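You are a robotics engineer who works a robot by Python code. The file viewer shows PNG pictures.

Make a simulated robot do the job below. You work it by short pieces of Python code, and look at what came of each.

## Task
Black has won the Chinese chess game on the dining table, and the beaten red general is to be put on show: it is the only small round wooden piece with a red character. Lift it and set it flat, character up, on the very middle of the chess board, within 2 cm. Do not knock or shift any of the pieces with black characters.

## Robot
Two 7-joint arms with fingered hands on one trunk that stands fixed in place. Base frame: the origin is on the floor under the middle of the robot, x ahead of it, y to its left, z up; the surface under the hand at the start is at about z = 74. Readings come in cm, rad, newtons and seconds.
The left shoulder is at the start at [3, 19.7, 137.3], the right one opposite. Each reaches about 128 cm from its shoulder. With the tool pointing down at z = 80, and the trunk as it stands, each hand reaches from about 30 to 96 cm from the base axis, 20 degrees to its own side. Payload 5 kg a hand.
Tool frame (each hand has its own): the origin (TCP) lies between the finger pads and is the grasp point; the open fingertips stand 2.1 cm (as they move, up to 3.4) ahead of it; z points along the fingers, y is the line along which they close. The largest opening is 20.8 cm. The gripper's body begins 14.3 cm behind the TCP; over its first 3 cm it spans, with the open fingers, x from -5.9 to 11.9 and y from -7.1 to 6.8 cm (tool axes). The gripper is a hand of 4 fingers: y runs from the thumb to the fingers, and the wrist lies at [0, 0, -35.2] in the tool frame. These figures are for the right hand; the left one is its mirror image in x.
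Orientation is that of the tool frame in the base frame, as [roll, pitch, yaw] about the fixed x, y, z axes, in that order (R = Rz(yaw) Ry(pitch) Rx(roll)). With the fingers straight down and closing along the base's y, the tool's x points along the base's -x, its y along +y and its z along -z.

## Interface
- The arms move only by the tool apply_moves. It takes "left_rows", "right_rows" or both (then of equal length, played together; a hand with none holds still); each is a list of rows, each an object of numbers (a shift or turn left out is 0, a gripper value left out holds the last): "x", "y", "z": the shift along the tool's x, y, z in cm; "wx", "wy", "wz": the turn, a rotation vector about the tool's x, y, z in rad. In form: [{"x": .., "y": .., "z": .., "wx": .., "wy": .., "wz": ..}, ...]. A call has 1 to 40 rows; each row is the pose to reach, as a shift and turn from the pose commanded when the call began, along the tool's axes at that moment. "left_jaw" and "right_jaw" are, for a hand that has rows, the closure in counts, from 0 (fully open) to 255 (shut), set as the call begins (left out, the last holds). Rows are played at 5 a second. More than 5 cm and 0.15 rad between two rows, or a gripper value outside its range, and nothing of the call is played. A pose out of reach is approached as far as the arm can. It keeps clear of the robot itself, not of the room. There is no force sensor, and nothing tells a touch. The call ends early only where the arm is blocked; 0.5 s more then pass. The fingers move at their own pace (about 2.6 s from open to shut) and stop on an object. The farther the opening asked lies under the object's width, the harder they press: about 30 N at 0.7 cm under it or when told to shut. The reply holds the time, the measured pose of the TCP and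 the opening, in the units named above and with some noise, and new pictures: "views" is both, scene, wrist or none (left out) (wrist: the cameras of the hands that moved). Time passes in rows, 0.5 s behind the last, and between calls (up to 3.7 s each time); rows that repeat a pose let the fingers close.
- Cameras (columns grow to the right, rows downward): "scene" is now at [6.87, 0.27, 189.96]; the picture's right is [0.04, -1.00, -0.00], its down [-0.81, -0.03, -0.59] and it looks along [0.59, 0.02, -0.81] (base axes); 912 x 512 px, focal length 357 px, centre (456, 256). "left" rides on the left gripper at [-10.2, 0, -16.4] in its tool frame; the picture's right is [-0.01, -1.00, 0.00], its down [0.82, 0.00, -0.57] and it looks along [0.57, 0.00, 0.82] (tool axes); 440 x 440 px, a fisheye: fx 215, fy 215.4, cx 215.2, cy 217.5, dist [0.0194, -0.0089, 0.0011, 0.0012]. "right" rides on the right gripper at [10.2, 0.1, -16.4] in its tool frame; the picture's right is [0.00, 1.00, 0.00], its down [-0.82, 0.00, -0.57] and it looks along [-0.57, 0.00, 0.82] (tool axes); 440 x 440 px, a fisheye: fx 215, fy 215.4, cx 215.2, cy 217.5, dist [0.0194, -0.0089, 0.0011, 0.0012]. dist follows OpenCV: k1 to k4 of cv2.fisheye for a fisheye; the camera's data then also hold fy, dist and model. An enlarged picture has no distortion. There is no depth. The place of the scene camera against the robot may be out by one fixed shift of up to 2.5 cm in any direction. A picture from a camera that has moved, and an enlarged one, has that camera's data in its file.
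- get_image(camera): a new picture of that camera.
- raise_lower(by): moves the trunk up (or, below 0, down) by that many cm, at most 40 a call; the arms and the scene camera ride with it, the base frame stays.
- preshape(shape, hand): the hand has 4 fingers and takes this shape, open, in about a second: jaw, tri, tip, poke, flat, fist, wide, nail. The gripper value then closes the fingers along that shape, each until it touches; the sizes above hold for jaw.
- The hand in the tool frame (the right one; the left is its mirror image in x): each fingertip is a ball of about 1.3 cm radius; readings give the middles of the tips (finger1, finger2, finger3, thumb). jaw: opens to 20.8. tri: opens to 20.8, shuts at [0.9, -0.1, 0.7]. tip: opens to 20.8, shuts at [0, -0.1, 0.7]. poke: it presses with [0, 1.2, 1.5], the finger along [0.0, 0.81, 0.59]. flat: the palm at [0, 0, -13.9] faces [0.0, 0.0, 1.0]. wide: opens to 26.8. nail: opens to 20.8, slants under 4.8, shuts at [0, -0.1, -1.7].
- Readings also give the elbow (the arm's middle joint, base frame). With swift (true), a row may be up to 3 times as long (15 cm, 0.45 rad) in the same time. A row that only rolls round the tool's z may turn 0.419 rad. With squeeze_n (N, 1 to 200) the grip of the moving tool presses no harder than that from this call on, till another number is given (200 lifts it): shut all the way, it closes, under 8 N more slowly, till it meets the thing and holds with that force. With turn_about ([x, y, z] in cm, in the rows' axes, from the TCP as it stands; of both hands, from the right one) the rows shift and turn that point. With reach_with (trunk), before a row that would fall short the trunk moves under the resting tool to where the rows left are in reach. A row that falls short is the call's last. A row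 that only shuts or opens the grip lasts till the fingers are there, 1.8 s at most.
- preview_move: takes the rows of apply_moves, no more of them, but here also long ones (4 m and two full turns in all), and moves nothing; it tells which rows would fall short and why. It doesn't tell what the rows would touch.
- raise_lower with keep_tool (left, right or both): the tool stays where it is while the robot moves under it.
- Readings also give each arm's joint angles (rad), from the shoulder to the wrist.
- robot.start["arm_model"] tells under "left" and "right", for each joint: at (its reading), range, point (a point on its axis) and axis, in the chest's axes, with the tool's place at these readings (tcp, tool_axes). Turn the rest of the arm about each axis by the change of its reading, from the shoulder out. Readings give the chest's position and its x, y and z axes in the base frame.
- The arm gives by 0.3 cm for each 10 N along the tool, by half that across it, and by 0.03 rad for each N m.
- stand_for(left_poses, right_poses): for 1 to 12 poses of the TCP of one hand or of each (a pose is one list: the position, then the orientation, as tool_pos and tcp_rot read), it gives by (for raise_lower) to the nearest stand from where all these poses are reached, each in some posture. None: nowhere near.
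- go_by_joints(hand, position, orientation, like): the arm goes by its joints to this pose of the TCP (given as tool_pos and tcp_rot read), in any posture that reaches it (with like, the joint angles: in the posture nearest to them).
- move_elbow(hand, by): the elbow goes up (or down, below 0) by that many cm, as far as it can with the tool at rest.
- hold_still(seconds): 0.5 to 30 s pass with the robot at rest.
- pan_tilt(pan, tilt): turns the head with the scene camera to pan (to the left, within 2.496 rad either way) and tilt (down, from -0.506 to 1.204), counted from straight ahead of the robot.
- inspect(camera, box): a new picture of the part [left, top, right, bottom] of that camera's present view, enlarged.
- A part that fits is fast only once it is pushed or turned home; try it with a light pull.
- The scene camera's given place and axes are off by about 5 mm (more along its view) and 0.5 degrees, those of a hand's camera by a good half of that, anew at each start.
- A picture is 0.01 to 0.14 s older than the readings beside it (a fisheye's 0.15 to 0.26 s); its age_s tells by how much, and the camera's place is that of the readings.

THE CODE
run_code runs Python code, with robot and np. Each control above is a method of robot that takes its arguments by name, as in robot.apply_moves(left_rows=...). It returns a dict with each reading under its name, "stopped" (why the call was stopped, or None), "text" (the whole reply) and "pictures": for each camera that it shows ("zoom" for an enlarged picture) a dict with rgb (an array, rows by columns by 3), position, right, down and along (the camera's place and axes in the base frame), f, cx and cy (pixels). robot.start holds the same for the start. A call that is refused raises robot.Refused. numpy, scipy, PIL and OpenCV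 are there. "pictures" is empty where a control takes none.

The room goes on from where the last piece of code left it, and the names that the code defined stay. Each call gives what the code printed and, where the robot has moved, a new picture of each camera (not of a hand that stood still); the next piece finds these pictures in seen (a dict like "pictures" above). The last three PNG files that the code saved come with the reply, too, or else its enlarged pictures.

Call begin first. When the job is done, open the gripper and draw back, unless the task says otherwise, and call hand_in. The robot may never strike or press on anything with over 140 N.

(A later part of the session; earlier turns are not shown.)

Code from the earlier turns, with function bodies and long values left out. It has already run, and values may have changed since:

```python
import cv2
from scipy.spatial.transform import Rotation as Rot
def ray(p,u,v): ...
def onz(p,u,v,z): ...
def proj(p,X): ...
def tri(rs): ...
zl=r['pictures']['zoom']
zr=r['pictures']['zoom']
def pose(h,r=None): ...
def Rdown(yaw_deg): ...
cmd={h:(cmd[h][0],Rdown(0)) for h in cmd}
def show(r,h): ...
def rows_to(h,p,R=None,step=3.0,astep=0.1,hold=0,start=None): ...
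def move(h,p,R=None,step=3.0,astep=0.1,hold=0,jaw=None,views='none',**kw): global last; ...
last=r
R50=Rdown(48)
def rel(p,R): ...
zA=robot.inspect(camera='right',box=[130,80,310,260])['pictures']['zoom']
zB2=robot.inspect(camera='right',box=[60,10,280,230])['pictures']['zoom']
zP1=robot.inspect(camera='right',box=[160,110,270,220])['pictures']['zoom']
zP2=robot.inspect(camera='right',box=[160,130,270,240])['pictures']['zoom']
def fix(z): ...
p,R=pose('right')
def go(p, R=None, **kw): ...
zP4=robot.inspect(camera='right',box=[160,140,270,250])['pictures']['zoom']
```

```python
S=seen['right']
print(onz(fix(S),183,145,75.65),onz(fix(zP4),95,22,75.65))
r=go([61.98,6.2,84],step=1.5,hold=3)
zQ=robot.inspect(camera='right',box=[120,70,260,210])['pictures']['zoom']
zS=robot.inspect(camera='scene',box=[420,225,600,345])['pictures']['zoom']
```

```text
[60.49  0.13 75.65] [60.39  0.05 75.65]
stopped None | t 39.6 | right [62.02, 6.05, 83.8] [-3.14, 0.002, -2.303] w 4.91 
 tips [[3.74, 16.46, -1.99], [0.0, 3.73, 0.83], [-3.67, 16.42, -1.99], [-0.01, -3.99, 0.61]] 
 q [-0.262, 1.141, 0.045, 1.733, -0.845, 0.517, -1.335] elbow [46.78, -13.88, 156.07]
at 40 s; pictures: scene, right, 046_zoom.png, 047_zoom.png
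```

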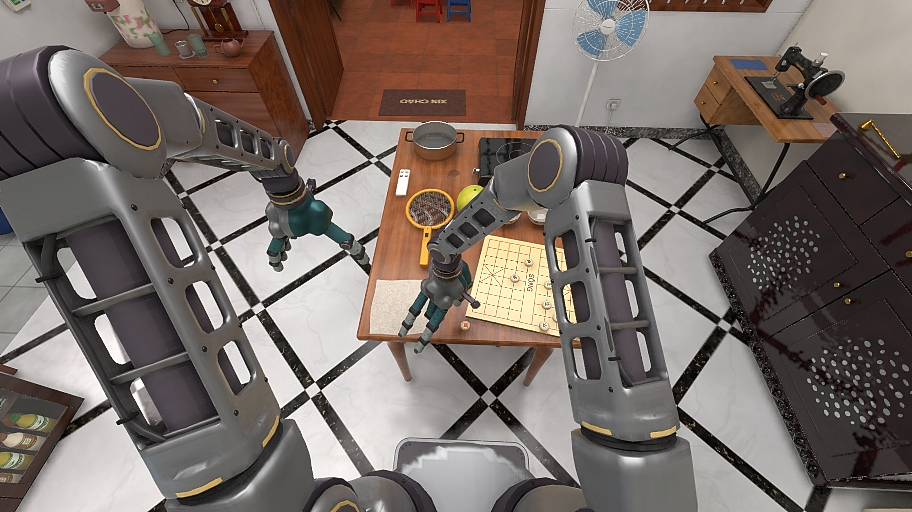

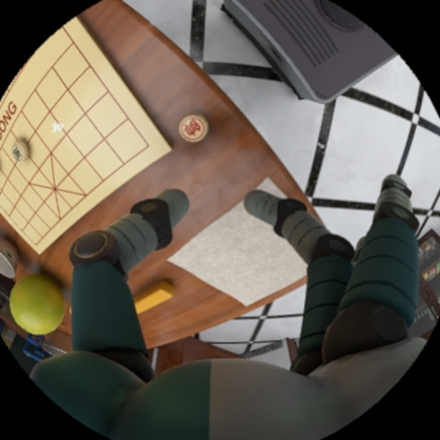

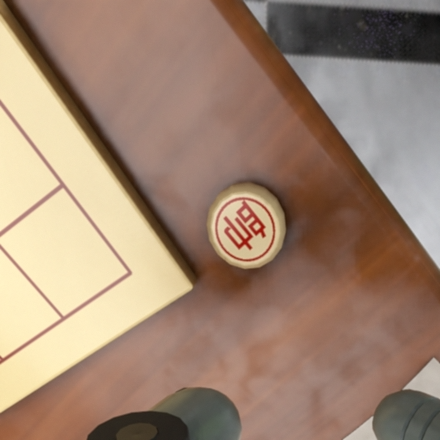

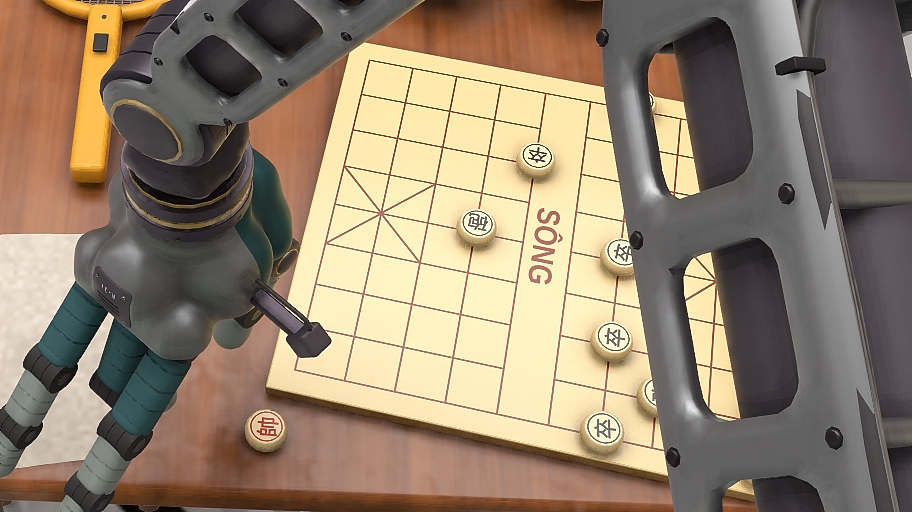

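```python
print(onz(fix(zQ),245,229,75.65), onz(fix(zQ),193,287,75.45), onz(zS,265,427,75.8), onz(zS,266,388,75.5),onz(zS,382,213,75.5))
print(tri([ray(fix(zQ),245,229),ray(fix(zP4),95,22)]))
Rg=Rdown(-10)
r=go([60.45,0.1,84],Rg,step=1.5,hold=2)
r=go([60.45,0.1,80],Rg,step=1.0,hold=3)
zQ2=robot.inspect(camera='right',box=[160,130,270,240])['pictures']['zoom']
print(proj(fix(zQ2),[60.45,0.1,75.65]))
```

```text
[60.49  0.1  75.65] [64.18  0.25 75.45] [59.93 -0.62 75.8 ] [63.56 -0.62 75.5 ] [ 81.15 -10.55  75.5 ]
(array([60.74,  0.18, 74.44]), [0.01, 0.01])
stopped None | t 42.9 | right [60.48, 0.43, 84.23] [-3.139, 0.004, 2.967] w 4.91 
 tips [[3.74, 16.46, -1.99], [0.0, 3.73, 0.83], [-3.67, 16.42, -1.99], [-0.01, -3.99, 0.61]] 
 q [-0.374, 1.089, -0.183, 1.84, -0.525, 0.358, -0.613] elbow [44.44, -11.77, 160.01]
stopped None | t 44.6 | right [60.25, -0.0, 79.95] [-3.139, 0.004, 2.967] w 4.91 
 tips [[3.74, 16.46, -1.99], [0.0, 3.73, 0.83], [-3.67, 16.42, -1.99], [-0.01, -3.99, 0.61]] 
 q [-0.361, 1.168, -0.202, 1.806, -0.536, 0.305, -0.604] elbow [46.14, -10.15, 156.84]
[234.05 235.81]
at 45 s; pictures: scene, right, 051_zoom.png
```

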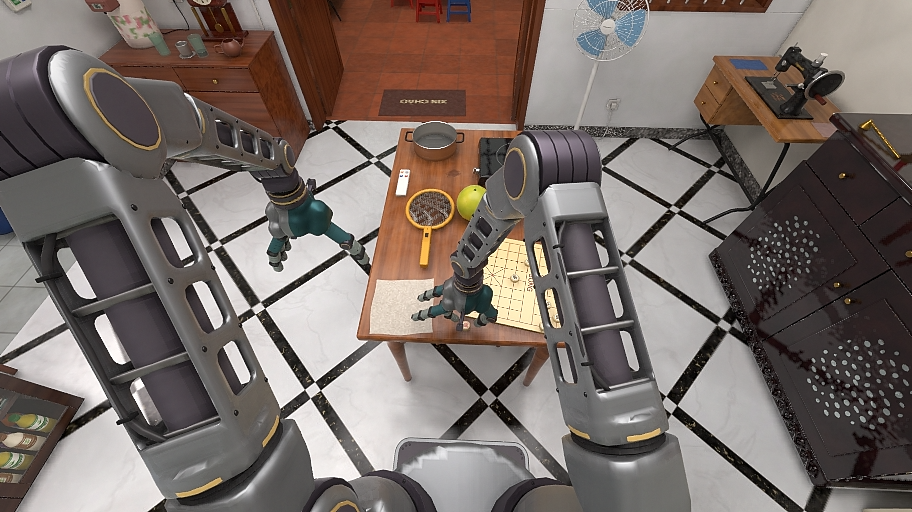

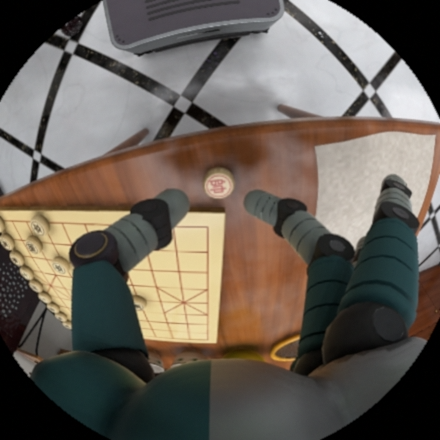

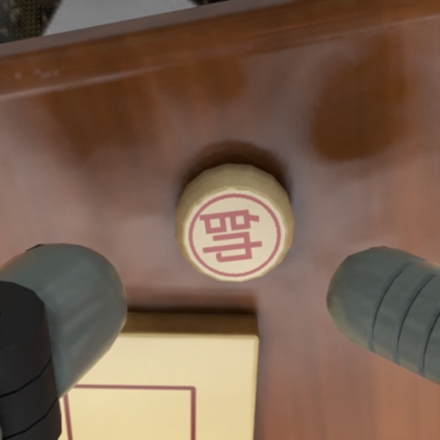

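```python
r=go([60.45,0.1,78.0],step=0.6,hold=3)
zQ3=robot.inspect(camera='right',box=[160,140,270,250])['pictures']['zoom']
print(proj(fix(zQ3),[60.45,0.1,75.65]))
```

```text
stopped None | t 46.3 | right [60.62, 0.13, 77.98] [-3.139, 0.004, 2.967] w 4.91 
 tips [[3.74, 16.46, -1.99], [0.0, 3.73, 0.83], [-3.67, 16.42, -1.99], [-0.01, -3.99, 0.61]] 
 q [-0.351, 1.206, -0.204, 1.775, -0.539, 0.297, -0.604] elbow [46.78, -9.77, 154.76]
[231.26 222.22]
at 46 s; pictures: scene, right, 054_zoom.png
```

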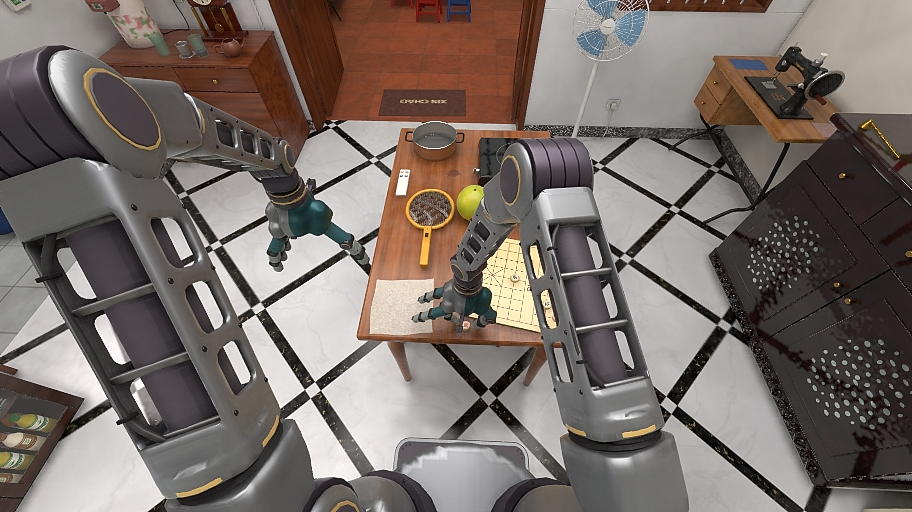

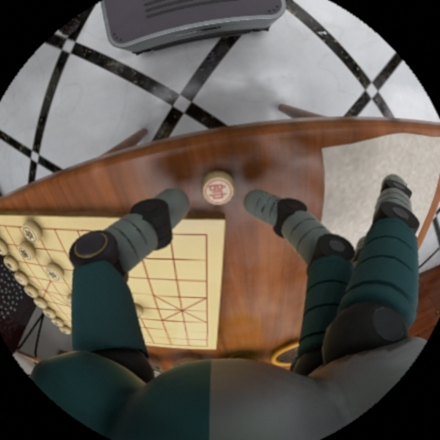

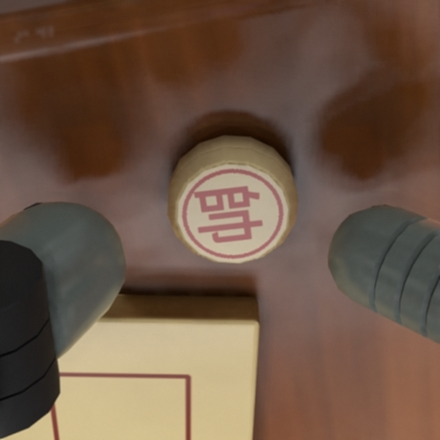

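```python
P=onz(fix(zQ3),233,213,75.65);print(P)
r=go([P[0],P[1],76.35],step=0.4,hold=3)
zQ4=robot.inspect(camera='right',box=[160,140,270,250])['pictures']['zoom']
p,R=pose('right')
print(proj(fix(zQ4),[p[0],p[1],75.65]))
```

```text
[60.18  0.19 75.65]
stopped None | t 48.1 | right [60.15, 0.0, 76.35] [-3.139, 0.004, 2.967] w 4.91 
 tips [[3.74, 16.46, -1.99], [0.0, 3.73, 0.83], [-3.67, 16.42, -1.99], [-0.01, -3.99, 0.61]] 
 q [-0.353, 1.236, -0.215, 1.772, -0.541, 0.269, -0.595] elbow [46.97, -9.64, 153.43]
[231.93 265.98]
at 48 s; pictures: scene, right, 057_zoom.png
```

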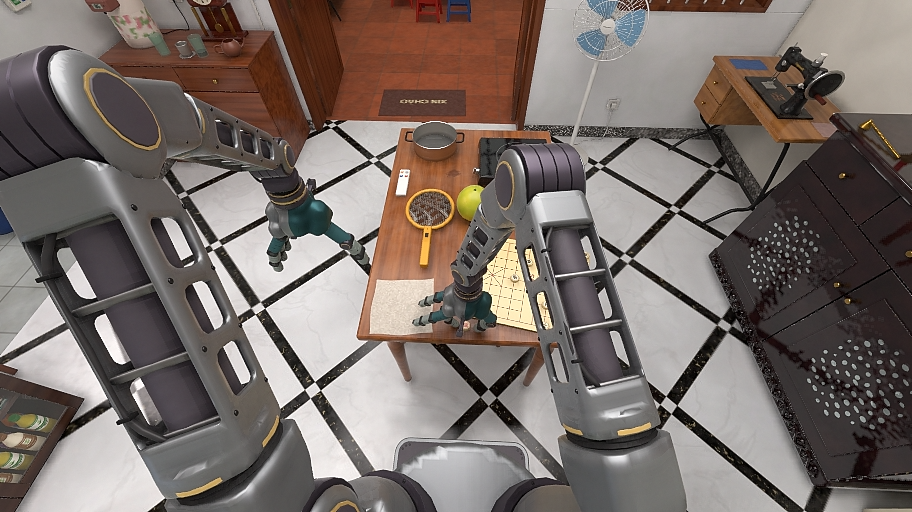

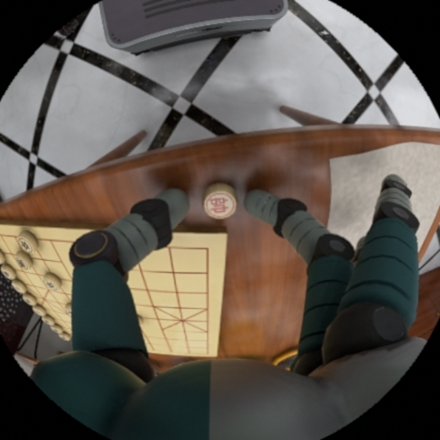

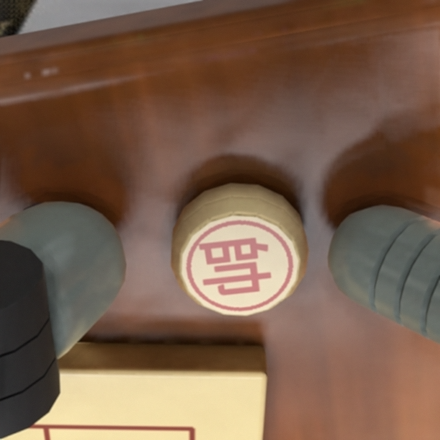

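```python
pc,Rc=cmd['right']
r=move('right',pc+Rc@np.array([0,0.25,0.08]),hold=1)
r=move('right',cmd['right'][0],jaw=255,hold=10,squeeze_n=6)
zQ5=robot.inspect(camera='right',box=[160,140,270,250])['pictures']['zoom']
```

```text
stopped None | t 48.6 | right [60.09, 0.12, 76.48] [-3.139, 0.004, 2.967] w 4.9 
 tips [[3.74, 16.46, -1.99], [0.0, 3.73, 0.83], [-3.67, 16.42, -1.99], [-0.01, -3.99, 0.61]] 
 q [-0.354, 1.237, -0.215, 1.77, -0.541, 0.271, -0.593] elbow [47.08, -9.32, 153.45]
stopped None | t 50.9 | right [60.08, 0.11, 76.49] [-3.137, 0.004, 2.967] w 2.8 
 tips [[3.63, 13.71, -0.03], [0.03, 2.6, 0.8], [-3.71, 13.72, 0.0], [-0.1, -3.0, 0.61]] 
 q [-0.356, 1.237, -0.215, 1.768, -0.541, 0.271, -0.593] elbow [46.82, -9.42, 153.36]
at 51 s; pictures: scene, right, 061_zoom.png
```

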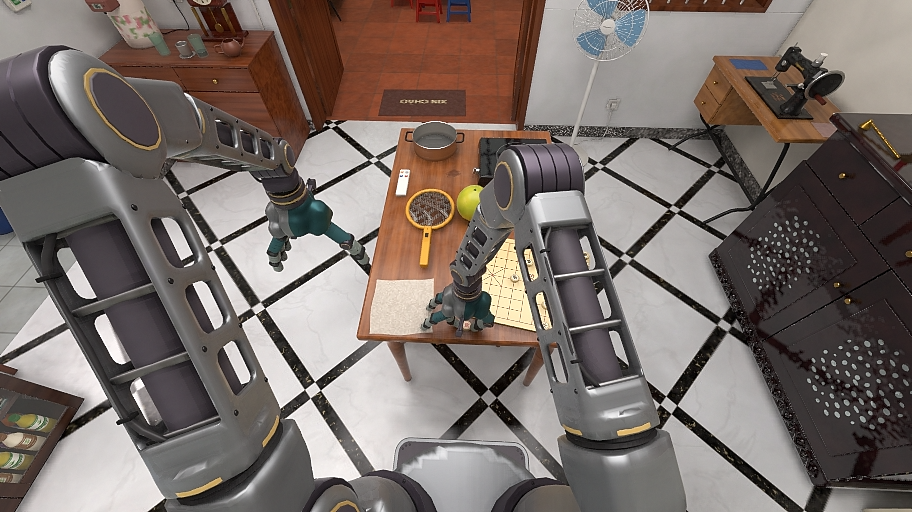

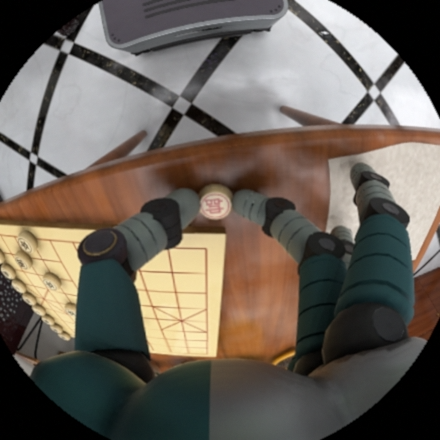

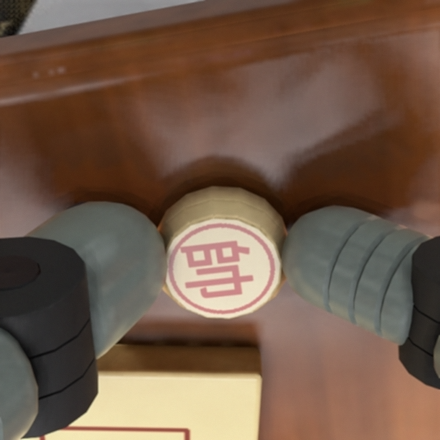

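```python
pc,Rc=cmd['right']
r=move('right',pc+[0,0,2.0],step=0.4,hold=3)
zQ6=robot.inspect(camera='right',box=[160,140,270,250])['pictures']['zoom']
r=robot.inspect(camera='left',box=[335,125,395,185])
```

```text
stopped None | t 53.0 | right [60.0, 0.14, 78.26] [-3.139, 0.004, 2.967] w 0.0 
 tips [[3.62, 16.37, -1.86], [-0.02, 1.13, 0.9], [-3.68, 16.45, -2.0], [0.0, -1.48, 0.59]] 
 q [-0.361, 1.199, -0.208, 1.792, -0.539, 0.286, -0.595] elbow [46.43, -9.69, 155.12]
at 53 s; pictures: scene, right, 064_zoom.png, 065_zoom.png
```

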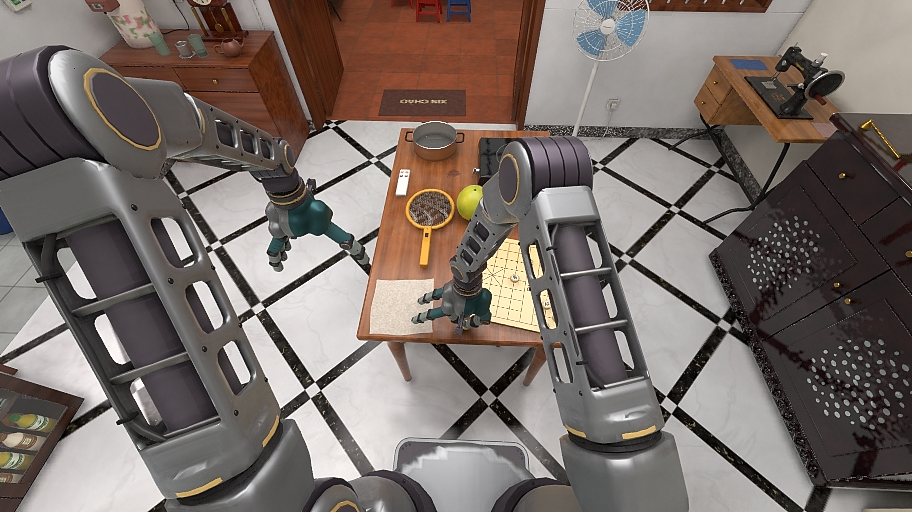

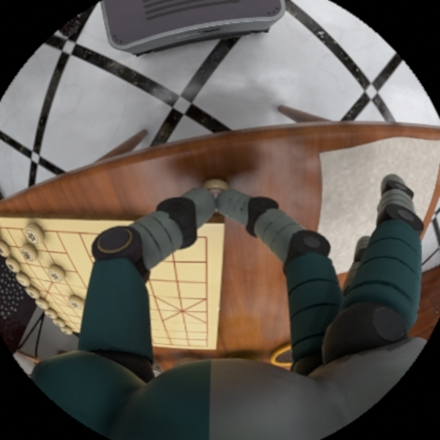

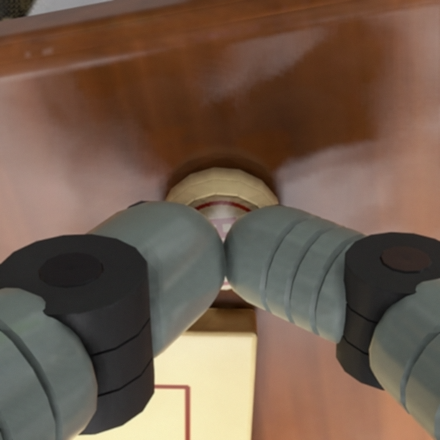

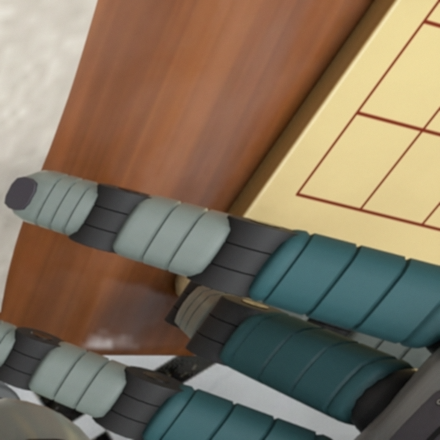

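```python
r=move('right',cmd['right'][0],jaw=195,hold=8,squeeze_n=200)
zQ7=robot.inspect(camera='right',box=[160,140,270,250])['pictures']['zoom']
p,R=pose('right')
print(proj(fix(zQ7),[p[0],p[1],75.65]))
```

```text
stopped None | t 55.5 | right [60.01, 0.14, 78.26] [-3.139, 0.004, 2.967] w 4.79 
 tips [[3.62, 16.37, -1.86], [0.02, 3.69, 0.89], [-3.75, 16.54, -2.0], [0.03, -4.01, 0.55]] 
 q [-0.361, 1.199, -0.208, 1.792, -0.539, 0.286, -0.595] elbow [46.43, -9.69, 155.12]
[228.68 217.47]
at 56 s; pictures: scene, right, 068_zoom.png
```

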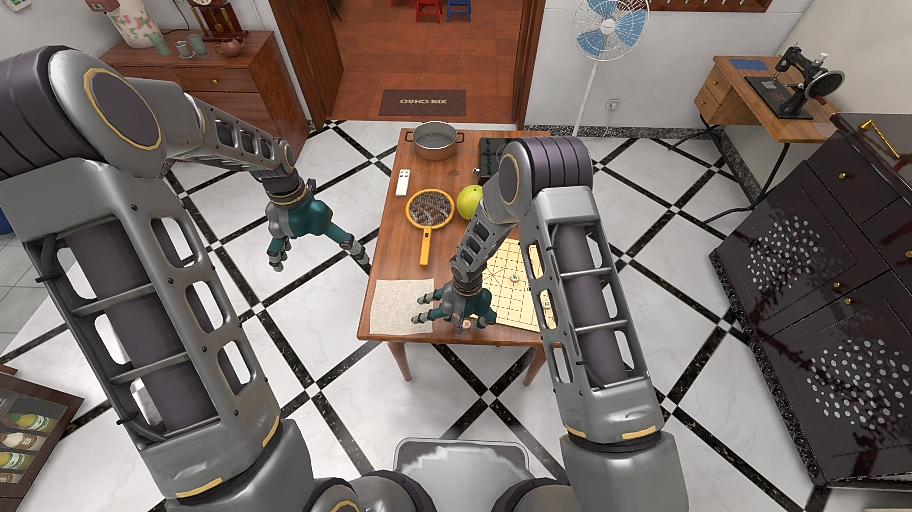

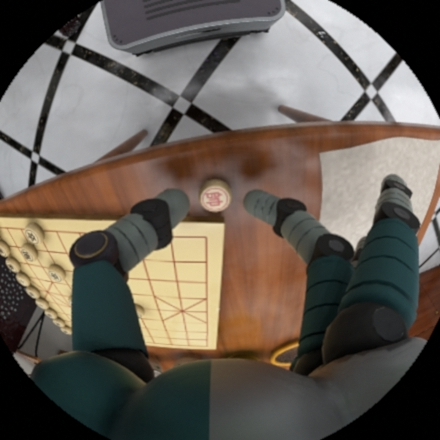

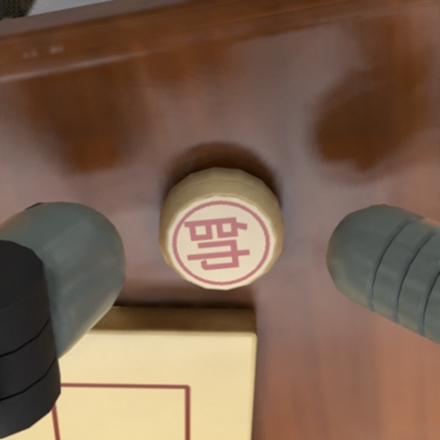

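```python
P=onz(fix(zQ7),221,242,75.65);print(P)
r=go([P[0],P[1],77.5],step=0.5,hold=1)
r=move('right',[P[0],P[1],76.4],step=0.4,hold=2)
for z in (76.2,76.0,75.8):
    r=move('right',[P[0],P[1],z],hold=2)
    t=np.array(r['right_fingertips'])
    if t[1,2]<0.72 or t[3,2]<0.42 or r['right_grip_width']>5.1: break
zQ8=robot.inspect(camera='right',box=[160,140,270,250])['pictures']['zoom']
p,R=pose('right')
print(proj(fix(zQ8),[p[0],p[1],75.65]))
```

```text
[60.71 -0.19 75.65]
stopped None | t 56.4 | right [60.79, -0.15, 77.38] [-3.137, 0.002, 2.967] w 4.82 
 tips [[3.62, 16.37, -1.86], [0.02, 3.69, 0.89], [-3.75, 16.54, -2.0], [0.03, -4.01, 0.55]] 
 q [-0.342, 1.215, -0.202, 1.765, -0.541, 0.297, -0.607] elbow [47.07, -9.99, 154.1]
stopped None | t 57.5 | right [60.89, -0.02, 76.48] [-3.137, 0.004, 2.967] w 4.82 
 tips [[3.62, 16.37, -1.86], [0.02, 3.69, 0.89], [-3.75, 16.54, -2.0], [0.03, -4.01, 0.55]] 
 q [-0.339, 1.234, -0.204, 1.751, -0.543, 0.29, -0.606] elbow [47.23, -9.93, 153.53]
stopped None | t 58.3 | right [60.97, -0.02, 76.4] [-3.139, 0.004, 2.967] w 4.85 
 tips [[3.62, 16.37, -1.86], [-0.02, 3.59, 0.81], [-3.75, 16.54, -2.0], [0.03, -4.01, 0.55]] 
 q [-0.339, 1.239, -0.206, 1.749, -0.543, 0.286, -0.606] elbow [47.18, -9.9, 153.17]
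stopped None | t 59.2 | right [60.97, -0.06, 76.37] [-3.137, 0.004, 2.967] w 5.01 
 tips [[3.62, 16.37, -1.86], [0.05, 3.66, 0.82], [-3.75, 16.54, -2.0], [0.05, -3.86, 0.56]] 
 q [-0.339, 1.239, -0.206, 1.747, -0.543, 0.288, -0.604] elbow [47.18, -9.9, 153.17]
stopped None | t 60.0 | right [60.98, -0.04, 76.4] [-3.136, 0.003, 2.967] w 4.8 
 tips [[3.62, 16.37, -1.86], [0.05, 3.66, 0.82], [-3.75, 16.54, -2.0], [-0.05, -3.97, 0.55]] 
 q [-0.339, 1.239, -0.204, 1.745, -0.543, 0.291, -0.606] elbow [47.46, -9.87, 153.42]
[229.53 259.84]
at 60 s; pictures: scene, right, 075_zoom.png
```

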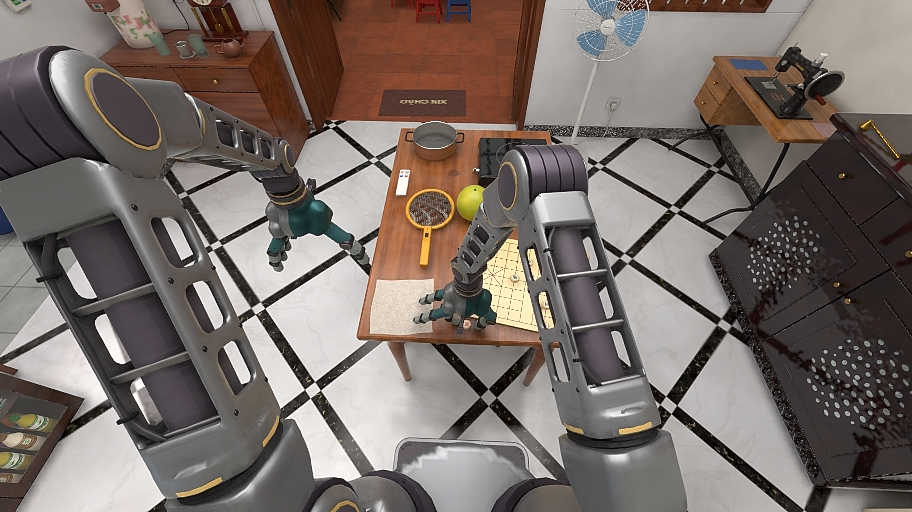

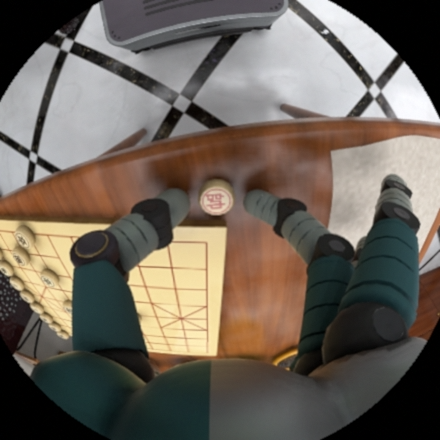

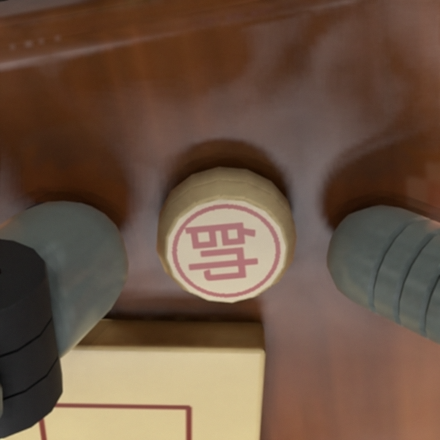

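```python
P=onz(fix(zQ8),226,250,75.7);print(P)
pc,Rc=cmd['right']
r=move('right',[pc[0],pc[1],84],step=1.2,hold=1)
r=robot.preshape(shape='nail',hand='right'); last=r; show(r,'right')
r=move('right',cmd['right'][0],jaw=198,hold=14)
r=go([P[0],P[1],78.5],step=1.0,hold=3)
zN1=robot.inspect(camera='right',box=[120,120,310,290])['pictures']['zoom']
r=robot.inspect(camera='left',box=[290,110,410,230])
```

```text
[60.66 -0.07 75.7 ]
stopped None | t 62.1 | right [60.75, 0.0, 84.03] [-3.14, 0.0, 2.97] w 4.93 
 tips [[3.62, 16.37, -1.86], [0.05, 3.66, 0.82], [-3.75, 16.54, -2.0], [-0.05, -3.97, 0.55]] 
 q [-0.363, 1.094, -0.187, 1.826, -0.504, 0.363, -0.644] elbow [44.69, -11.6, 159.54]
stopped None | t 63.0 | right [60.73, -0.01, 84.03] [-3.14, -0.002, 2.97] w 19.66 
 tips [[3.62, 16.37, -1.86], [-0.05, 11.62, 0.94], [-3.75, 16.54, -2.0], [-0.07, -11.51, 0.69]] 
 q [-0.363, 1.094, -0.187, 1.826, -0.504, 0.363, -0.644] elbow [44.69, -11.6, 159.54]
stopped None | t 69.3 | right [60.73, -0.01, 84.03] [-3.14, -0.002, 2.97] w 4.51 
 tips [[3.68, 16.41, -2.0], [-0.01, 3.6, -1.51], [-3.67, 16.37, -2.03], [-0.01, -3.81, -1.83]] 
 q [-0.363, 1.094, -0.187, 1.826, -0.504, 0.363, -0.644] elbow [44.69, -11.6, 159.54]
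stopped None | t 71.2 | right [60.7, -0.03, 78.55] [-3.14, -0.002, 2.97] w 4.54 
 tips [[3.68, 16.41, -2.0], [-0.01, 3.6, -1.51], [-3.67, 16.37, -2.03], [-0.01, -3.81, -1.83]] 
 q [-0.347, 1.194, -0.204, 1.777, -0.515, 0.305, -0.634] elbow [46.75, -10.26, 155.08]
at 71 s; pictures: scene, right, 081_zoom.png, 082_zoom.png
```

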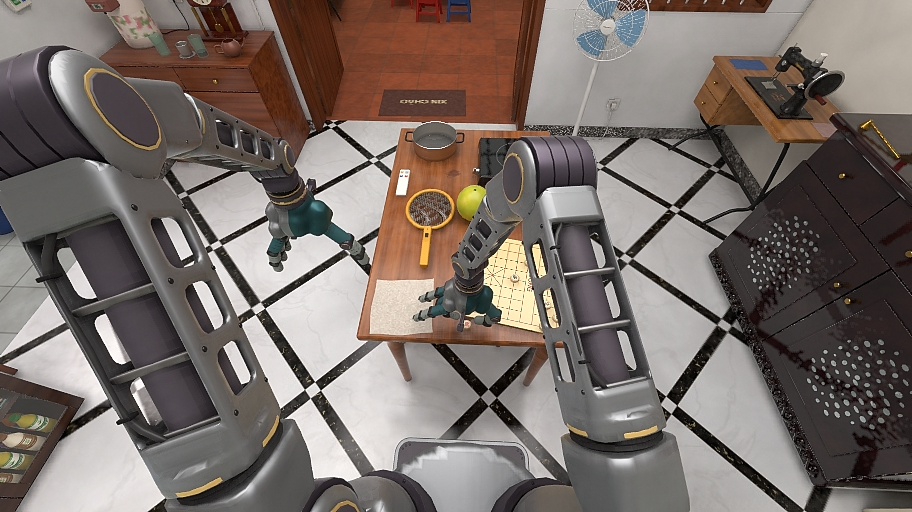

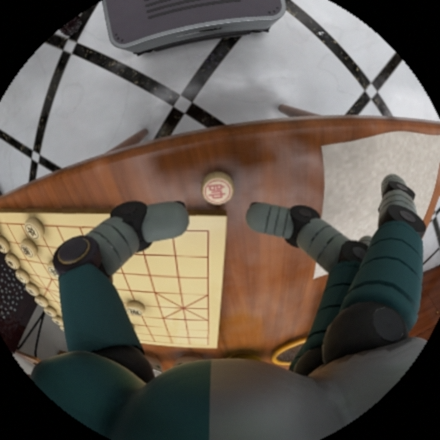

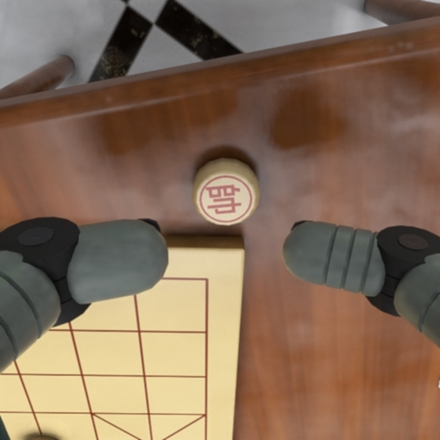

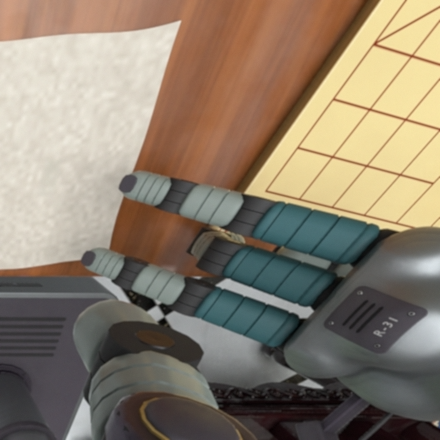

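```python
print(onz(fix(zN1),225,199,75.7))
r=move('right',[P[0],P[1],75.6],step=0.7,hold=3)
zN2=robot.inspect(camera='right',box=[160,150,270,260])['pictures']['zoom']
p,R=pose('right')
print(proj(fix(zN2),[p[0],p[1],75.7]),proj(fix(zN2),P))
```

```text
[60.64 -0.33 75.7 ]
stopped None | t 72.9 | right [60.76, -0.14, 75.72] [-3.14, -0.002, 2.97] w 4.54 
 tips [[3.68, 16.41, -2.0], [-0.01, 3.6, -1.51], [-3.67, 16.37, -2.03], [-0.01, -3.81, -1.83]] 
 q [-0.337, 1.253, -0.211, 1.74, -0.52, 0.281, -0.628] elbow [47.48, -9.81, 152.35]
[236.57 231.09] [238.64 227.08]
at 73 s; pictures: scene, right, 085_zoom.png
```

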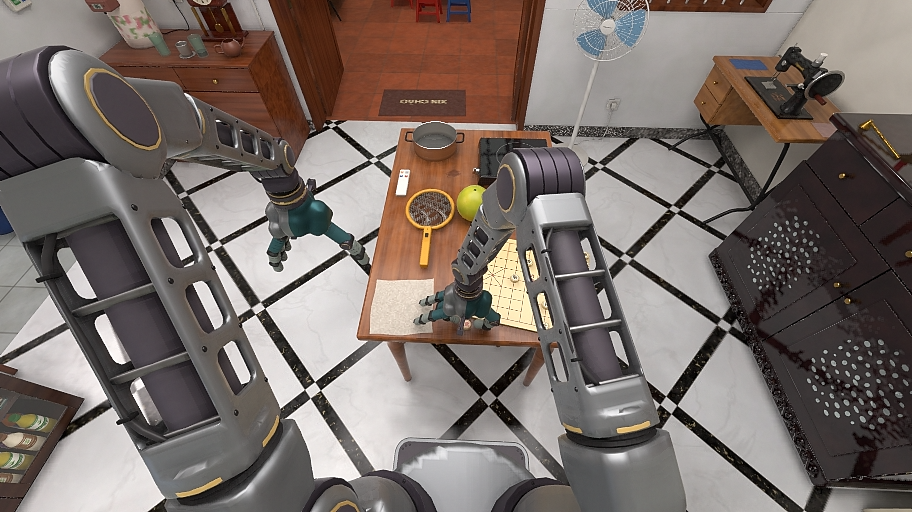

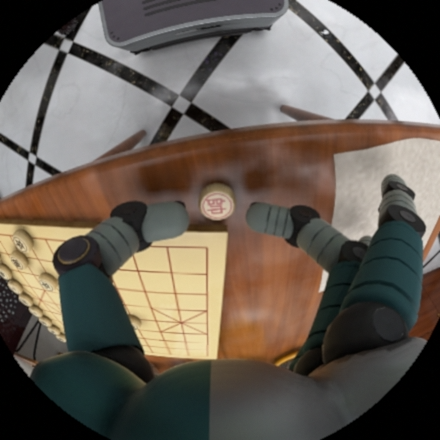

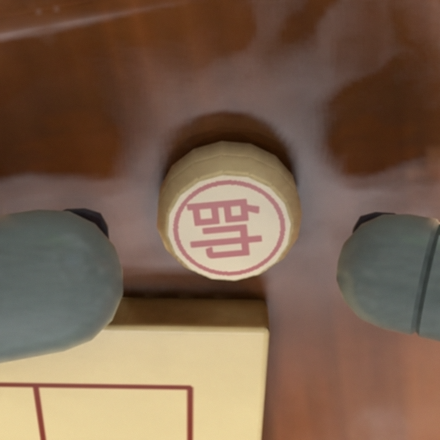

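```python
xy=[P[0]-0.08,P[1]]
r=move('right',xy+[74.5],step=0.4,hold=2)
z0=pose('right')[0][2]-74.5
for z in (74.3,74.1,73.9,73.75):
    r=move('right',xy+[z],hold=2)
    t=np.array(r['right_fingertips'])
    if pose('right')[0][2]-z-z0>0.18 or t[1,2]<-1.68 or t[3,2]<-2.0: break
zN3=robot.inspect(camera='right',box=[160,150,270,260])['pictures']['zoom']
p,R=pose('right')
print(proj(fix(zN3),[p[0],p[1],75.7]),proj(fix(zN3),P))
```

```text
stopped None | t 74.0 | right [60.71, -0.17, 74.62] [-3.14, -0.002, 2.97] w 4.54 
 tips [[3.68, 16.41, -2.0], [-0.01, 3.6, -1.51], [-3.67, 16.37, -2.03], [-0.01, -3.81, -1.83]] 
 q [-0.335, 1.271, -0.215, 1.73, -0.52, 0.272, -0.627] elbow [47.48, -9.37, 151.56]
stopped None | t 74.7 | right [60.78, -0.15, 74.48] [-3.14, -0.002, 2.97] w 4.54 
 tips [[3.68, 16.41, -2.0], [-0.01, 3.6, -1.51], [-3.67, 16.37, -2.03], [-0.01, -3.81, -1.83]] 
 q [-0.333, 1.276, -0.215, 1.726, -0.522, 0.271, -0.627] elbow [47.88, -9.46, 151.67]
stopped None | t 75.4 | right [60.82, -0.16, 74.42] [-3.14, -0.002, 2.97] w 4.54 
 tips [[3.68, 16.41, -2.0], [-0.01, 3.6, -1.51], [-3.67, 16.37, -2.03], [-0.01, -3.81, -1.83]] 
 q [-0.333, 1.279, -0.215, 1.724, -0.522, 0.269, -0.627] elbow [47.68, -9.19, 151.36]
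[235.25 267.98] [237.84 261.56]
at 75 s; pictures: scene, right, 090_zoom.png
```

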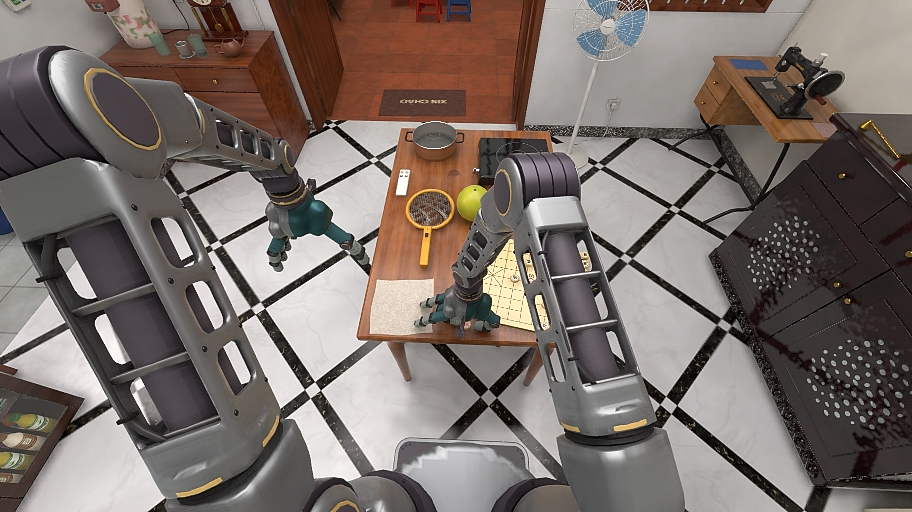

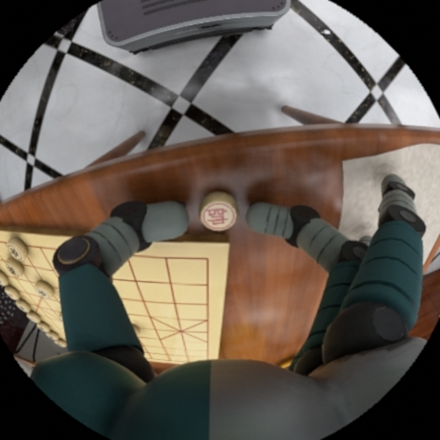

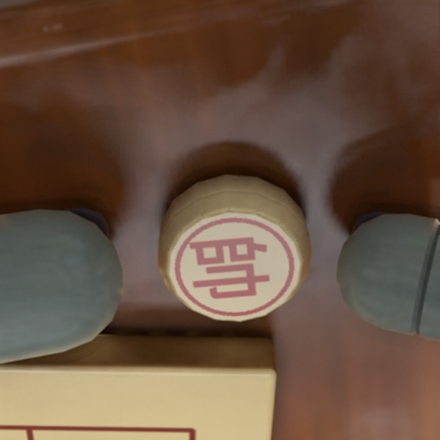

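```python
r=move('right',xy+[73.9],hold=2)
zt=pose('right')[0][2]
if zt<74.3:
    r=move('right',xy+[73.75],hold=2)
print(pose('right')[0])
r=move('right',cmd['right'][0],jaw=255,hold=8,squeeze_n=5)
zN4=robot.inspect(camera='right',box=[160,150,270,260])['pictures']['zoom']
```

```text
stopped None | t 76.1 | right [60.66, -0.18, 73.98] [-3.14, -0.002, 2.97] w 4.54 
 tips [[3.68, 16.41, -2.0], [-0.01, 3.6, -1.51], [-3.67, 16.37, -2.03], [-0.01, -3.81, -1.83]] 
 q [-0.333, 1.285, -0.216, 1.721, -0.522, 0.267, -0.625] elbow [47.69, -9.2, 150.99]
stopped None | t 76.8 | right [60.81, -0.2, 73.76] [-3.14, -0.002, 2.97] w 4.54 
 tips [[3.68, 16.41, -2.0], [-0.01, 3.6, -1.51], [-3.67, 16.37, -2.03], [-0.01, -3.81, -1.83]] 
 q [-0.33, 1.288, -0.215, 1.717, -0.522, 0.267, -0.627] elbow [48.1, -9.26, 151.11]
[60.81 -0.2  73.76]
stopped None | t 79.9 | right [60.97, 0.25, 74.5] [3.097, 0.0, 2.969] w 2.63 
 tips [[3.73, 14.21, -0.3], [0.04, 2.27, -1.58], [-3.67, 14.47, -0.3], [0.03, -3.07, -1.77]] 
 q [-0.293, 1.265, -0.19, 1.735, -0.529, 0.237, -0.651] elbow [48.33, -10.99, 151.27]
!! time_s: 79.9
left_tool_pos: [65.74, 42.35, 106.31]
left_tcp_rot: [3.14, -0.001, -3.141]
left_grip_width: 20.79
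left_shape: jaw
left_fingertips: [[-3.74, 11.7, 0.79], [0.01, 11.73, 0.8], [3.68, 11.67, 0.76], [0.01, -11.96, 0.63]]
left_joint angles: [0.086, 0.583, -0.297, 1.726, -0.25, 0.75, 1.421]
left_elbow: [32.45, 36.2, 171.14]
right_tool_pos: [60.97, 0.25, 74.5]
right_tcp_rot: [3.097, 0.0, 2.969]
right_grip_width: 2.63
right_shape: nail
right_fingertips: [[3.73, 14.21, -0.3], [0.04, 2.27, -1.58], [-3.67, 14.47, -0.3], [0.03, -3.07, -1.77]]
right_joint angles: [-0.293, 1.265, -0.19, 1.735, -0.529, 0.237, -0.651]
right_elbow: [48.33, -10.99, 151.27]
right joints allow a turn about the tool's z of: [5.061, -2.967]
trunk travel left (down, up): [-22.5, 26.5]
chest position: [0.41, 0.1, 137.21]
chest axes: [[1.0, 0.0, -0.0038], [0.0, 1.0, -0.0016], [0.0038, 0.0016, 1.0]]
head pan, tilt: [0.038, 0.941]
at 80 s; pictures: scene, right, 095_zoom.png
```

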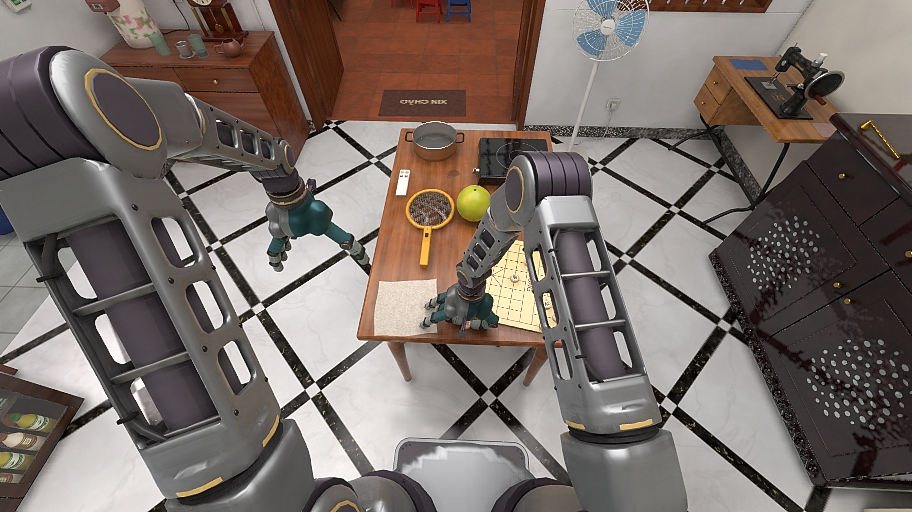

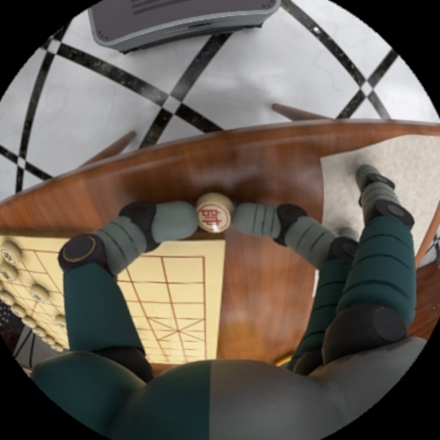

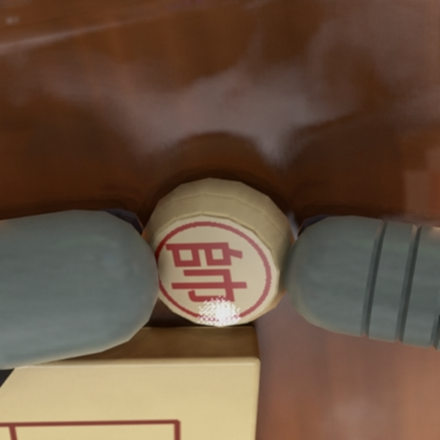

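```python
pc,Rc=cmd['right']
r=move('right',pc+[0,0,3.6],step=0.6,hold=3)
zN5=robot.inspect(camera='right',box=[160,150,270,260])['pictures']['zoom']
r=robot.inspect(camera='left',box=[300,120,400,220])
```

```text
stopped None | t 81.9 | right [60.79, -0.25, 77.51] [3.142, -0.002, 2.969] w 2.54 
 tips [[3.62, 13.12, 0.24], [0.04, 2.27, -1.58], [-3.74, 13.23, 0.33], [0.09, -2.95, -1.81]] 
 q [-0.342, 1.216, -0.206, 1.763, -0.52, 0.295, -0.628] elbow [46.97, -10.06, 154.22]
at 82 s; pictures: scene, right, 098_zoom.png, 099_zoom.png
```

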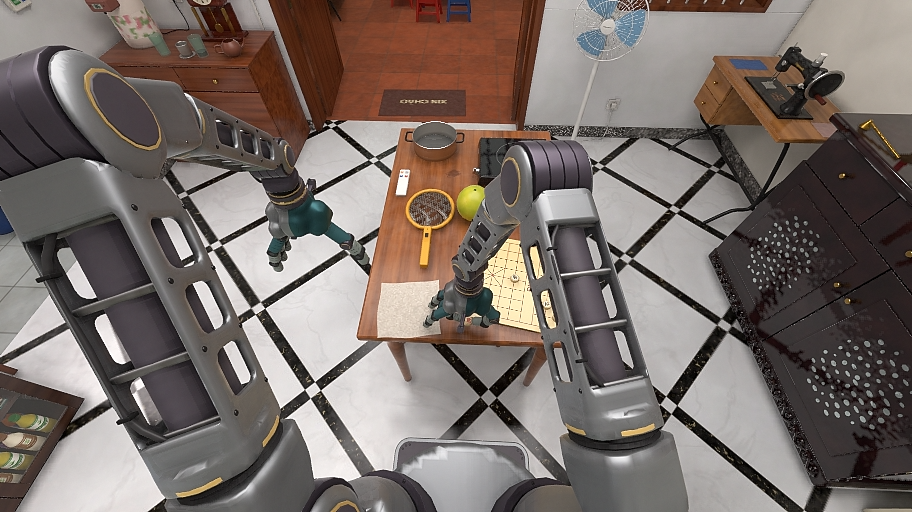

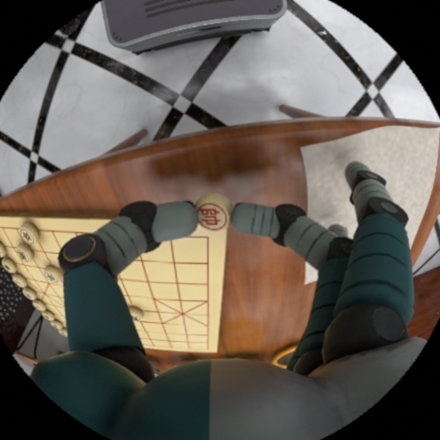

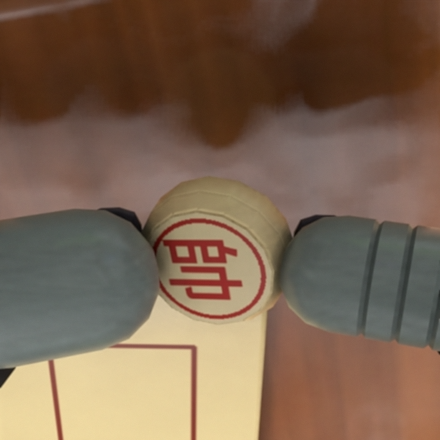

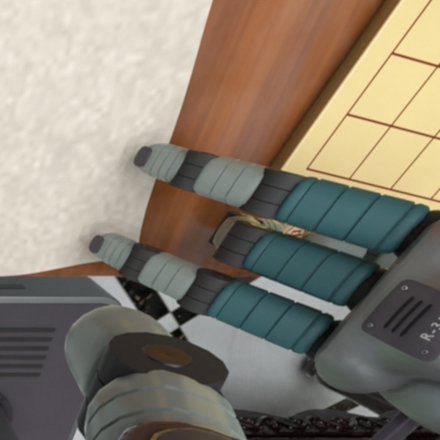

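```python
from scipy.optimize import least_squares
def ring_pts(z,c,rmin,rmax):
    im=z['rgb'].astype(float); red=(im[...,0]-im[...,1])/(im[...,0]+1)
    pts=[]
    for a in np.linspace(0,2*np.pi,72,endpoint=False):
        rs=np.arange(rmin,rmax,0.5); u=c[0]+rs*np.cos(a); v=c[1]+rs*np.sin(a)
        val=cv2.remap(red.astype(np.float32),u[None].astype(np.float32),v[None].astype(np.float32),cv2.INTER_LINEAR)[0]
        idx=[i for i in range(2,len(val)-2) if val[i]==val[max(0,i-6):i+7].max() and val[i]>0.25]
        if idx: i=idx[-1]; pts.append((u[i],v[i]))
    return np.array(pts)
def robust_ell(pts):
    best=None;rng=np.random.default_rng(0)
    for _ in range(400):
        e=cv2.fitEllipse(pts[rng.choice(len(pts),6,replace=False)].astype(np.float32))
        (cx,cy),(a,b),t=e; t=np.radians(t)
        if min(a,b)<20: continue
        q=(pts-[cx,cy])@np.array([[np.cos(t),-np.sin(t)],[np.sin(t),np.cos(t)]])
        d=abs(np.hypot(q[:,0]/(a/2),q[:,1]/(b/2))-1)*a/2
        m=d<1.0
        if best is None or m.sum()>best.sum(): best=m
    return pts[best]
pf=robust_ell(ring_pts(zN3,(235,265),42,68)); Xf=np.array([onz(fix(zN3),u,v,75.7) for u,v in pf])
f=least_squares(lambda q:np.hypot(Xf[:,0]-q[0],Xf[:,1]-q[1])-q[2],[60.7,0,1.3]); print(len(pf),f.x); rr=f.x[2]
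def piece_pose(z,c,p,R):
    pts=robust_ell(ring_pts(z,c,40,66)); zz=fix(z)
    o=R.T@(zz['position']-p); D=np.array([R.T@ray(zz,u,v)[1] for u,v in pts])
    def res(q):
        n=np.array([q[3],q[4],-1]);n=n/np.linalg.norm(n)
        t=((q[:3]-o)@n)/(D@n); return np.linalg.norm(o+D*t[:,None]-q[:3],axis=1)-rr
    out=[]
    for n0 in ([0,-.3],[0,.3],[0,0]):
        f=least_squares(res,[0,-0.3,-1.5]+n0); out.append((f.x,round(f.cost,4)))
    return len(pts),out
p,R=pose('right')
print(piece_pose(zN5,(211,268),p,R))
S=fix(seen['right'])
for name,uv,x in [('thumb knuckle cap',(139,210),1.6),('finger knuckle cap',(290,210),1.4),('thumb 2nd cap',(77,250),2.0)]:
    o,d=ray(S,*uv);o=R.T@(o-p);d=R.T@d;print(name,o+d*(x-o[0])/d[0])
```

```text
58 [60.83 -0.19  1.28]
(67, [(array([-0.12, -0.48, -1.35,  0.02, -0.27]), np.float64(0.0015)), (array([-0.12, -0.48, -1.35,  0.02, -0.27]), np.float64(0.0015)), (array([-0.12, -0.48, -1.35,  0.02, -0.27]), np.float64(0.0015))])
thumb knuckle cap [ 1.6  -6.13 -2.81]
finger knuckle cap [ 1.4   5.77 -2.56]
thumb 2nd cap [ 2.   -8.91 -7.99]
at 82 s; pictures: none, as the robot has not moved
```

```python
Rp=Rdown(48)@Rot.from_euler('x',-6,degrees=True).as_matrix()
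pc,Rc=cmd['right']
r=move('right',[pc[0],pc[1],80.5],step=0.7)
r=move('right',[66,-8,80.5],Rp,step=1.0,astep=0.06,hold=1)
r=move('right',[73,-18.6,80.5],Rp,step=1.0,hold=2)
zM=robot.inspect(camera='right',box=[110,70,310,270])['pictures']['zoom']
print(proj(fix(zM),[78.78,-24.0,75.6]))
```

```text
stopped None | t 83.4 | right [60.71, -0.23, 80.59] [3.142, 0.0, 2.969] w 2.54 
 tips [[3.62, 13.12, 0.24], [0.04, 2.27, -1.58], [-3.74, 13.23, 0.33], [0.09, -2.95, -1.81]] 
 q [-0.353, 1.155, -0.197, 1.799, -0.518, 0.325, -0.632] elbow [45.92, -11.09, 157.14]
stopped None | t 87.1 | right [66.2, -8.06, 80.64] [3.032, 0.001, -2.31] w 2.54 
 tips [[3.7, 13.23, 0.23], [0.01, 2.3, -1.57], [-3.74, 13.23, 0.33], [0.09, -2.95, -1.81]] 
 q [0.11, 1.14, 0.171, 1.635, -0.824, 0.609, -1.682] elbow [48.0, -29.18, 150.75]
stopped None | t 90.2 | right [73.18, -18.62, 80.64] [3.036, 0.001, -2.303] w 2.54 
 tips [[3.7, 13.23, 0.23], [0.01, 2.3, -1.57], [-3.74, 13.23, 0.33], [0.09, -2.95, -1.81]] 
 q [0.272, 1.166, 0.236, 1.422, -0.778, 0.756, -1.943] elbow [47.08, -35.08, 147.47]
[104.8  278.75]
at 90 s; pictures: scene, right, 104_zoom.png
```

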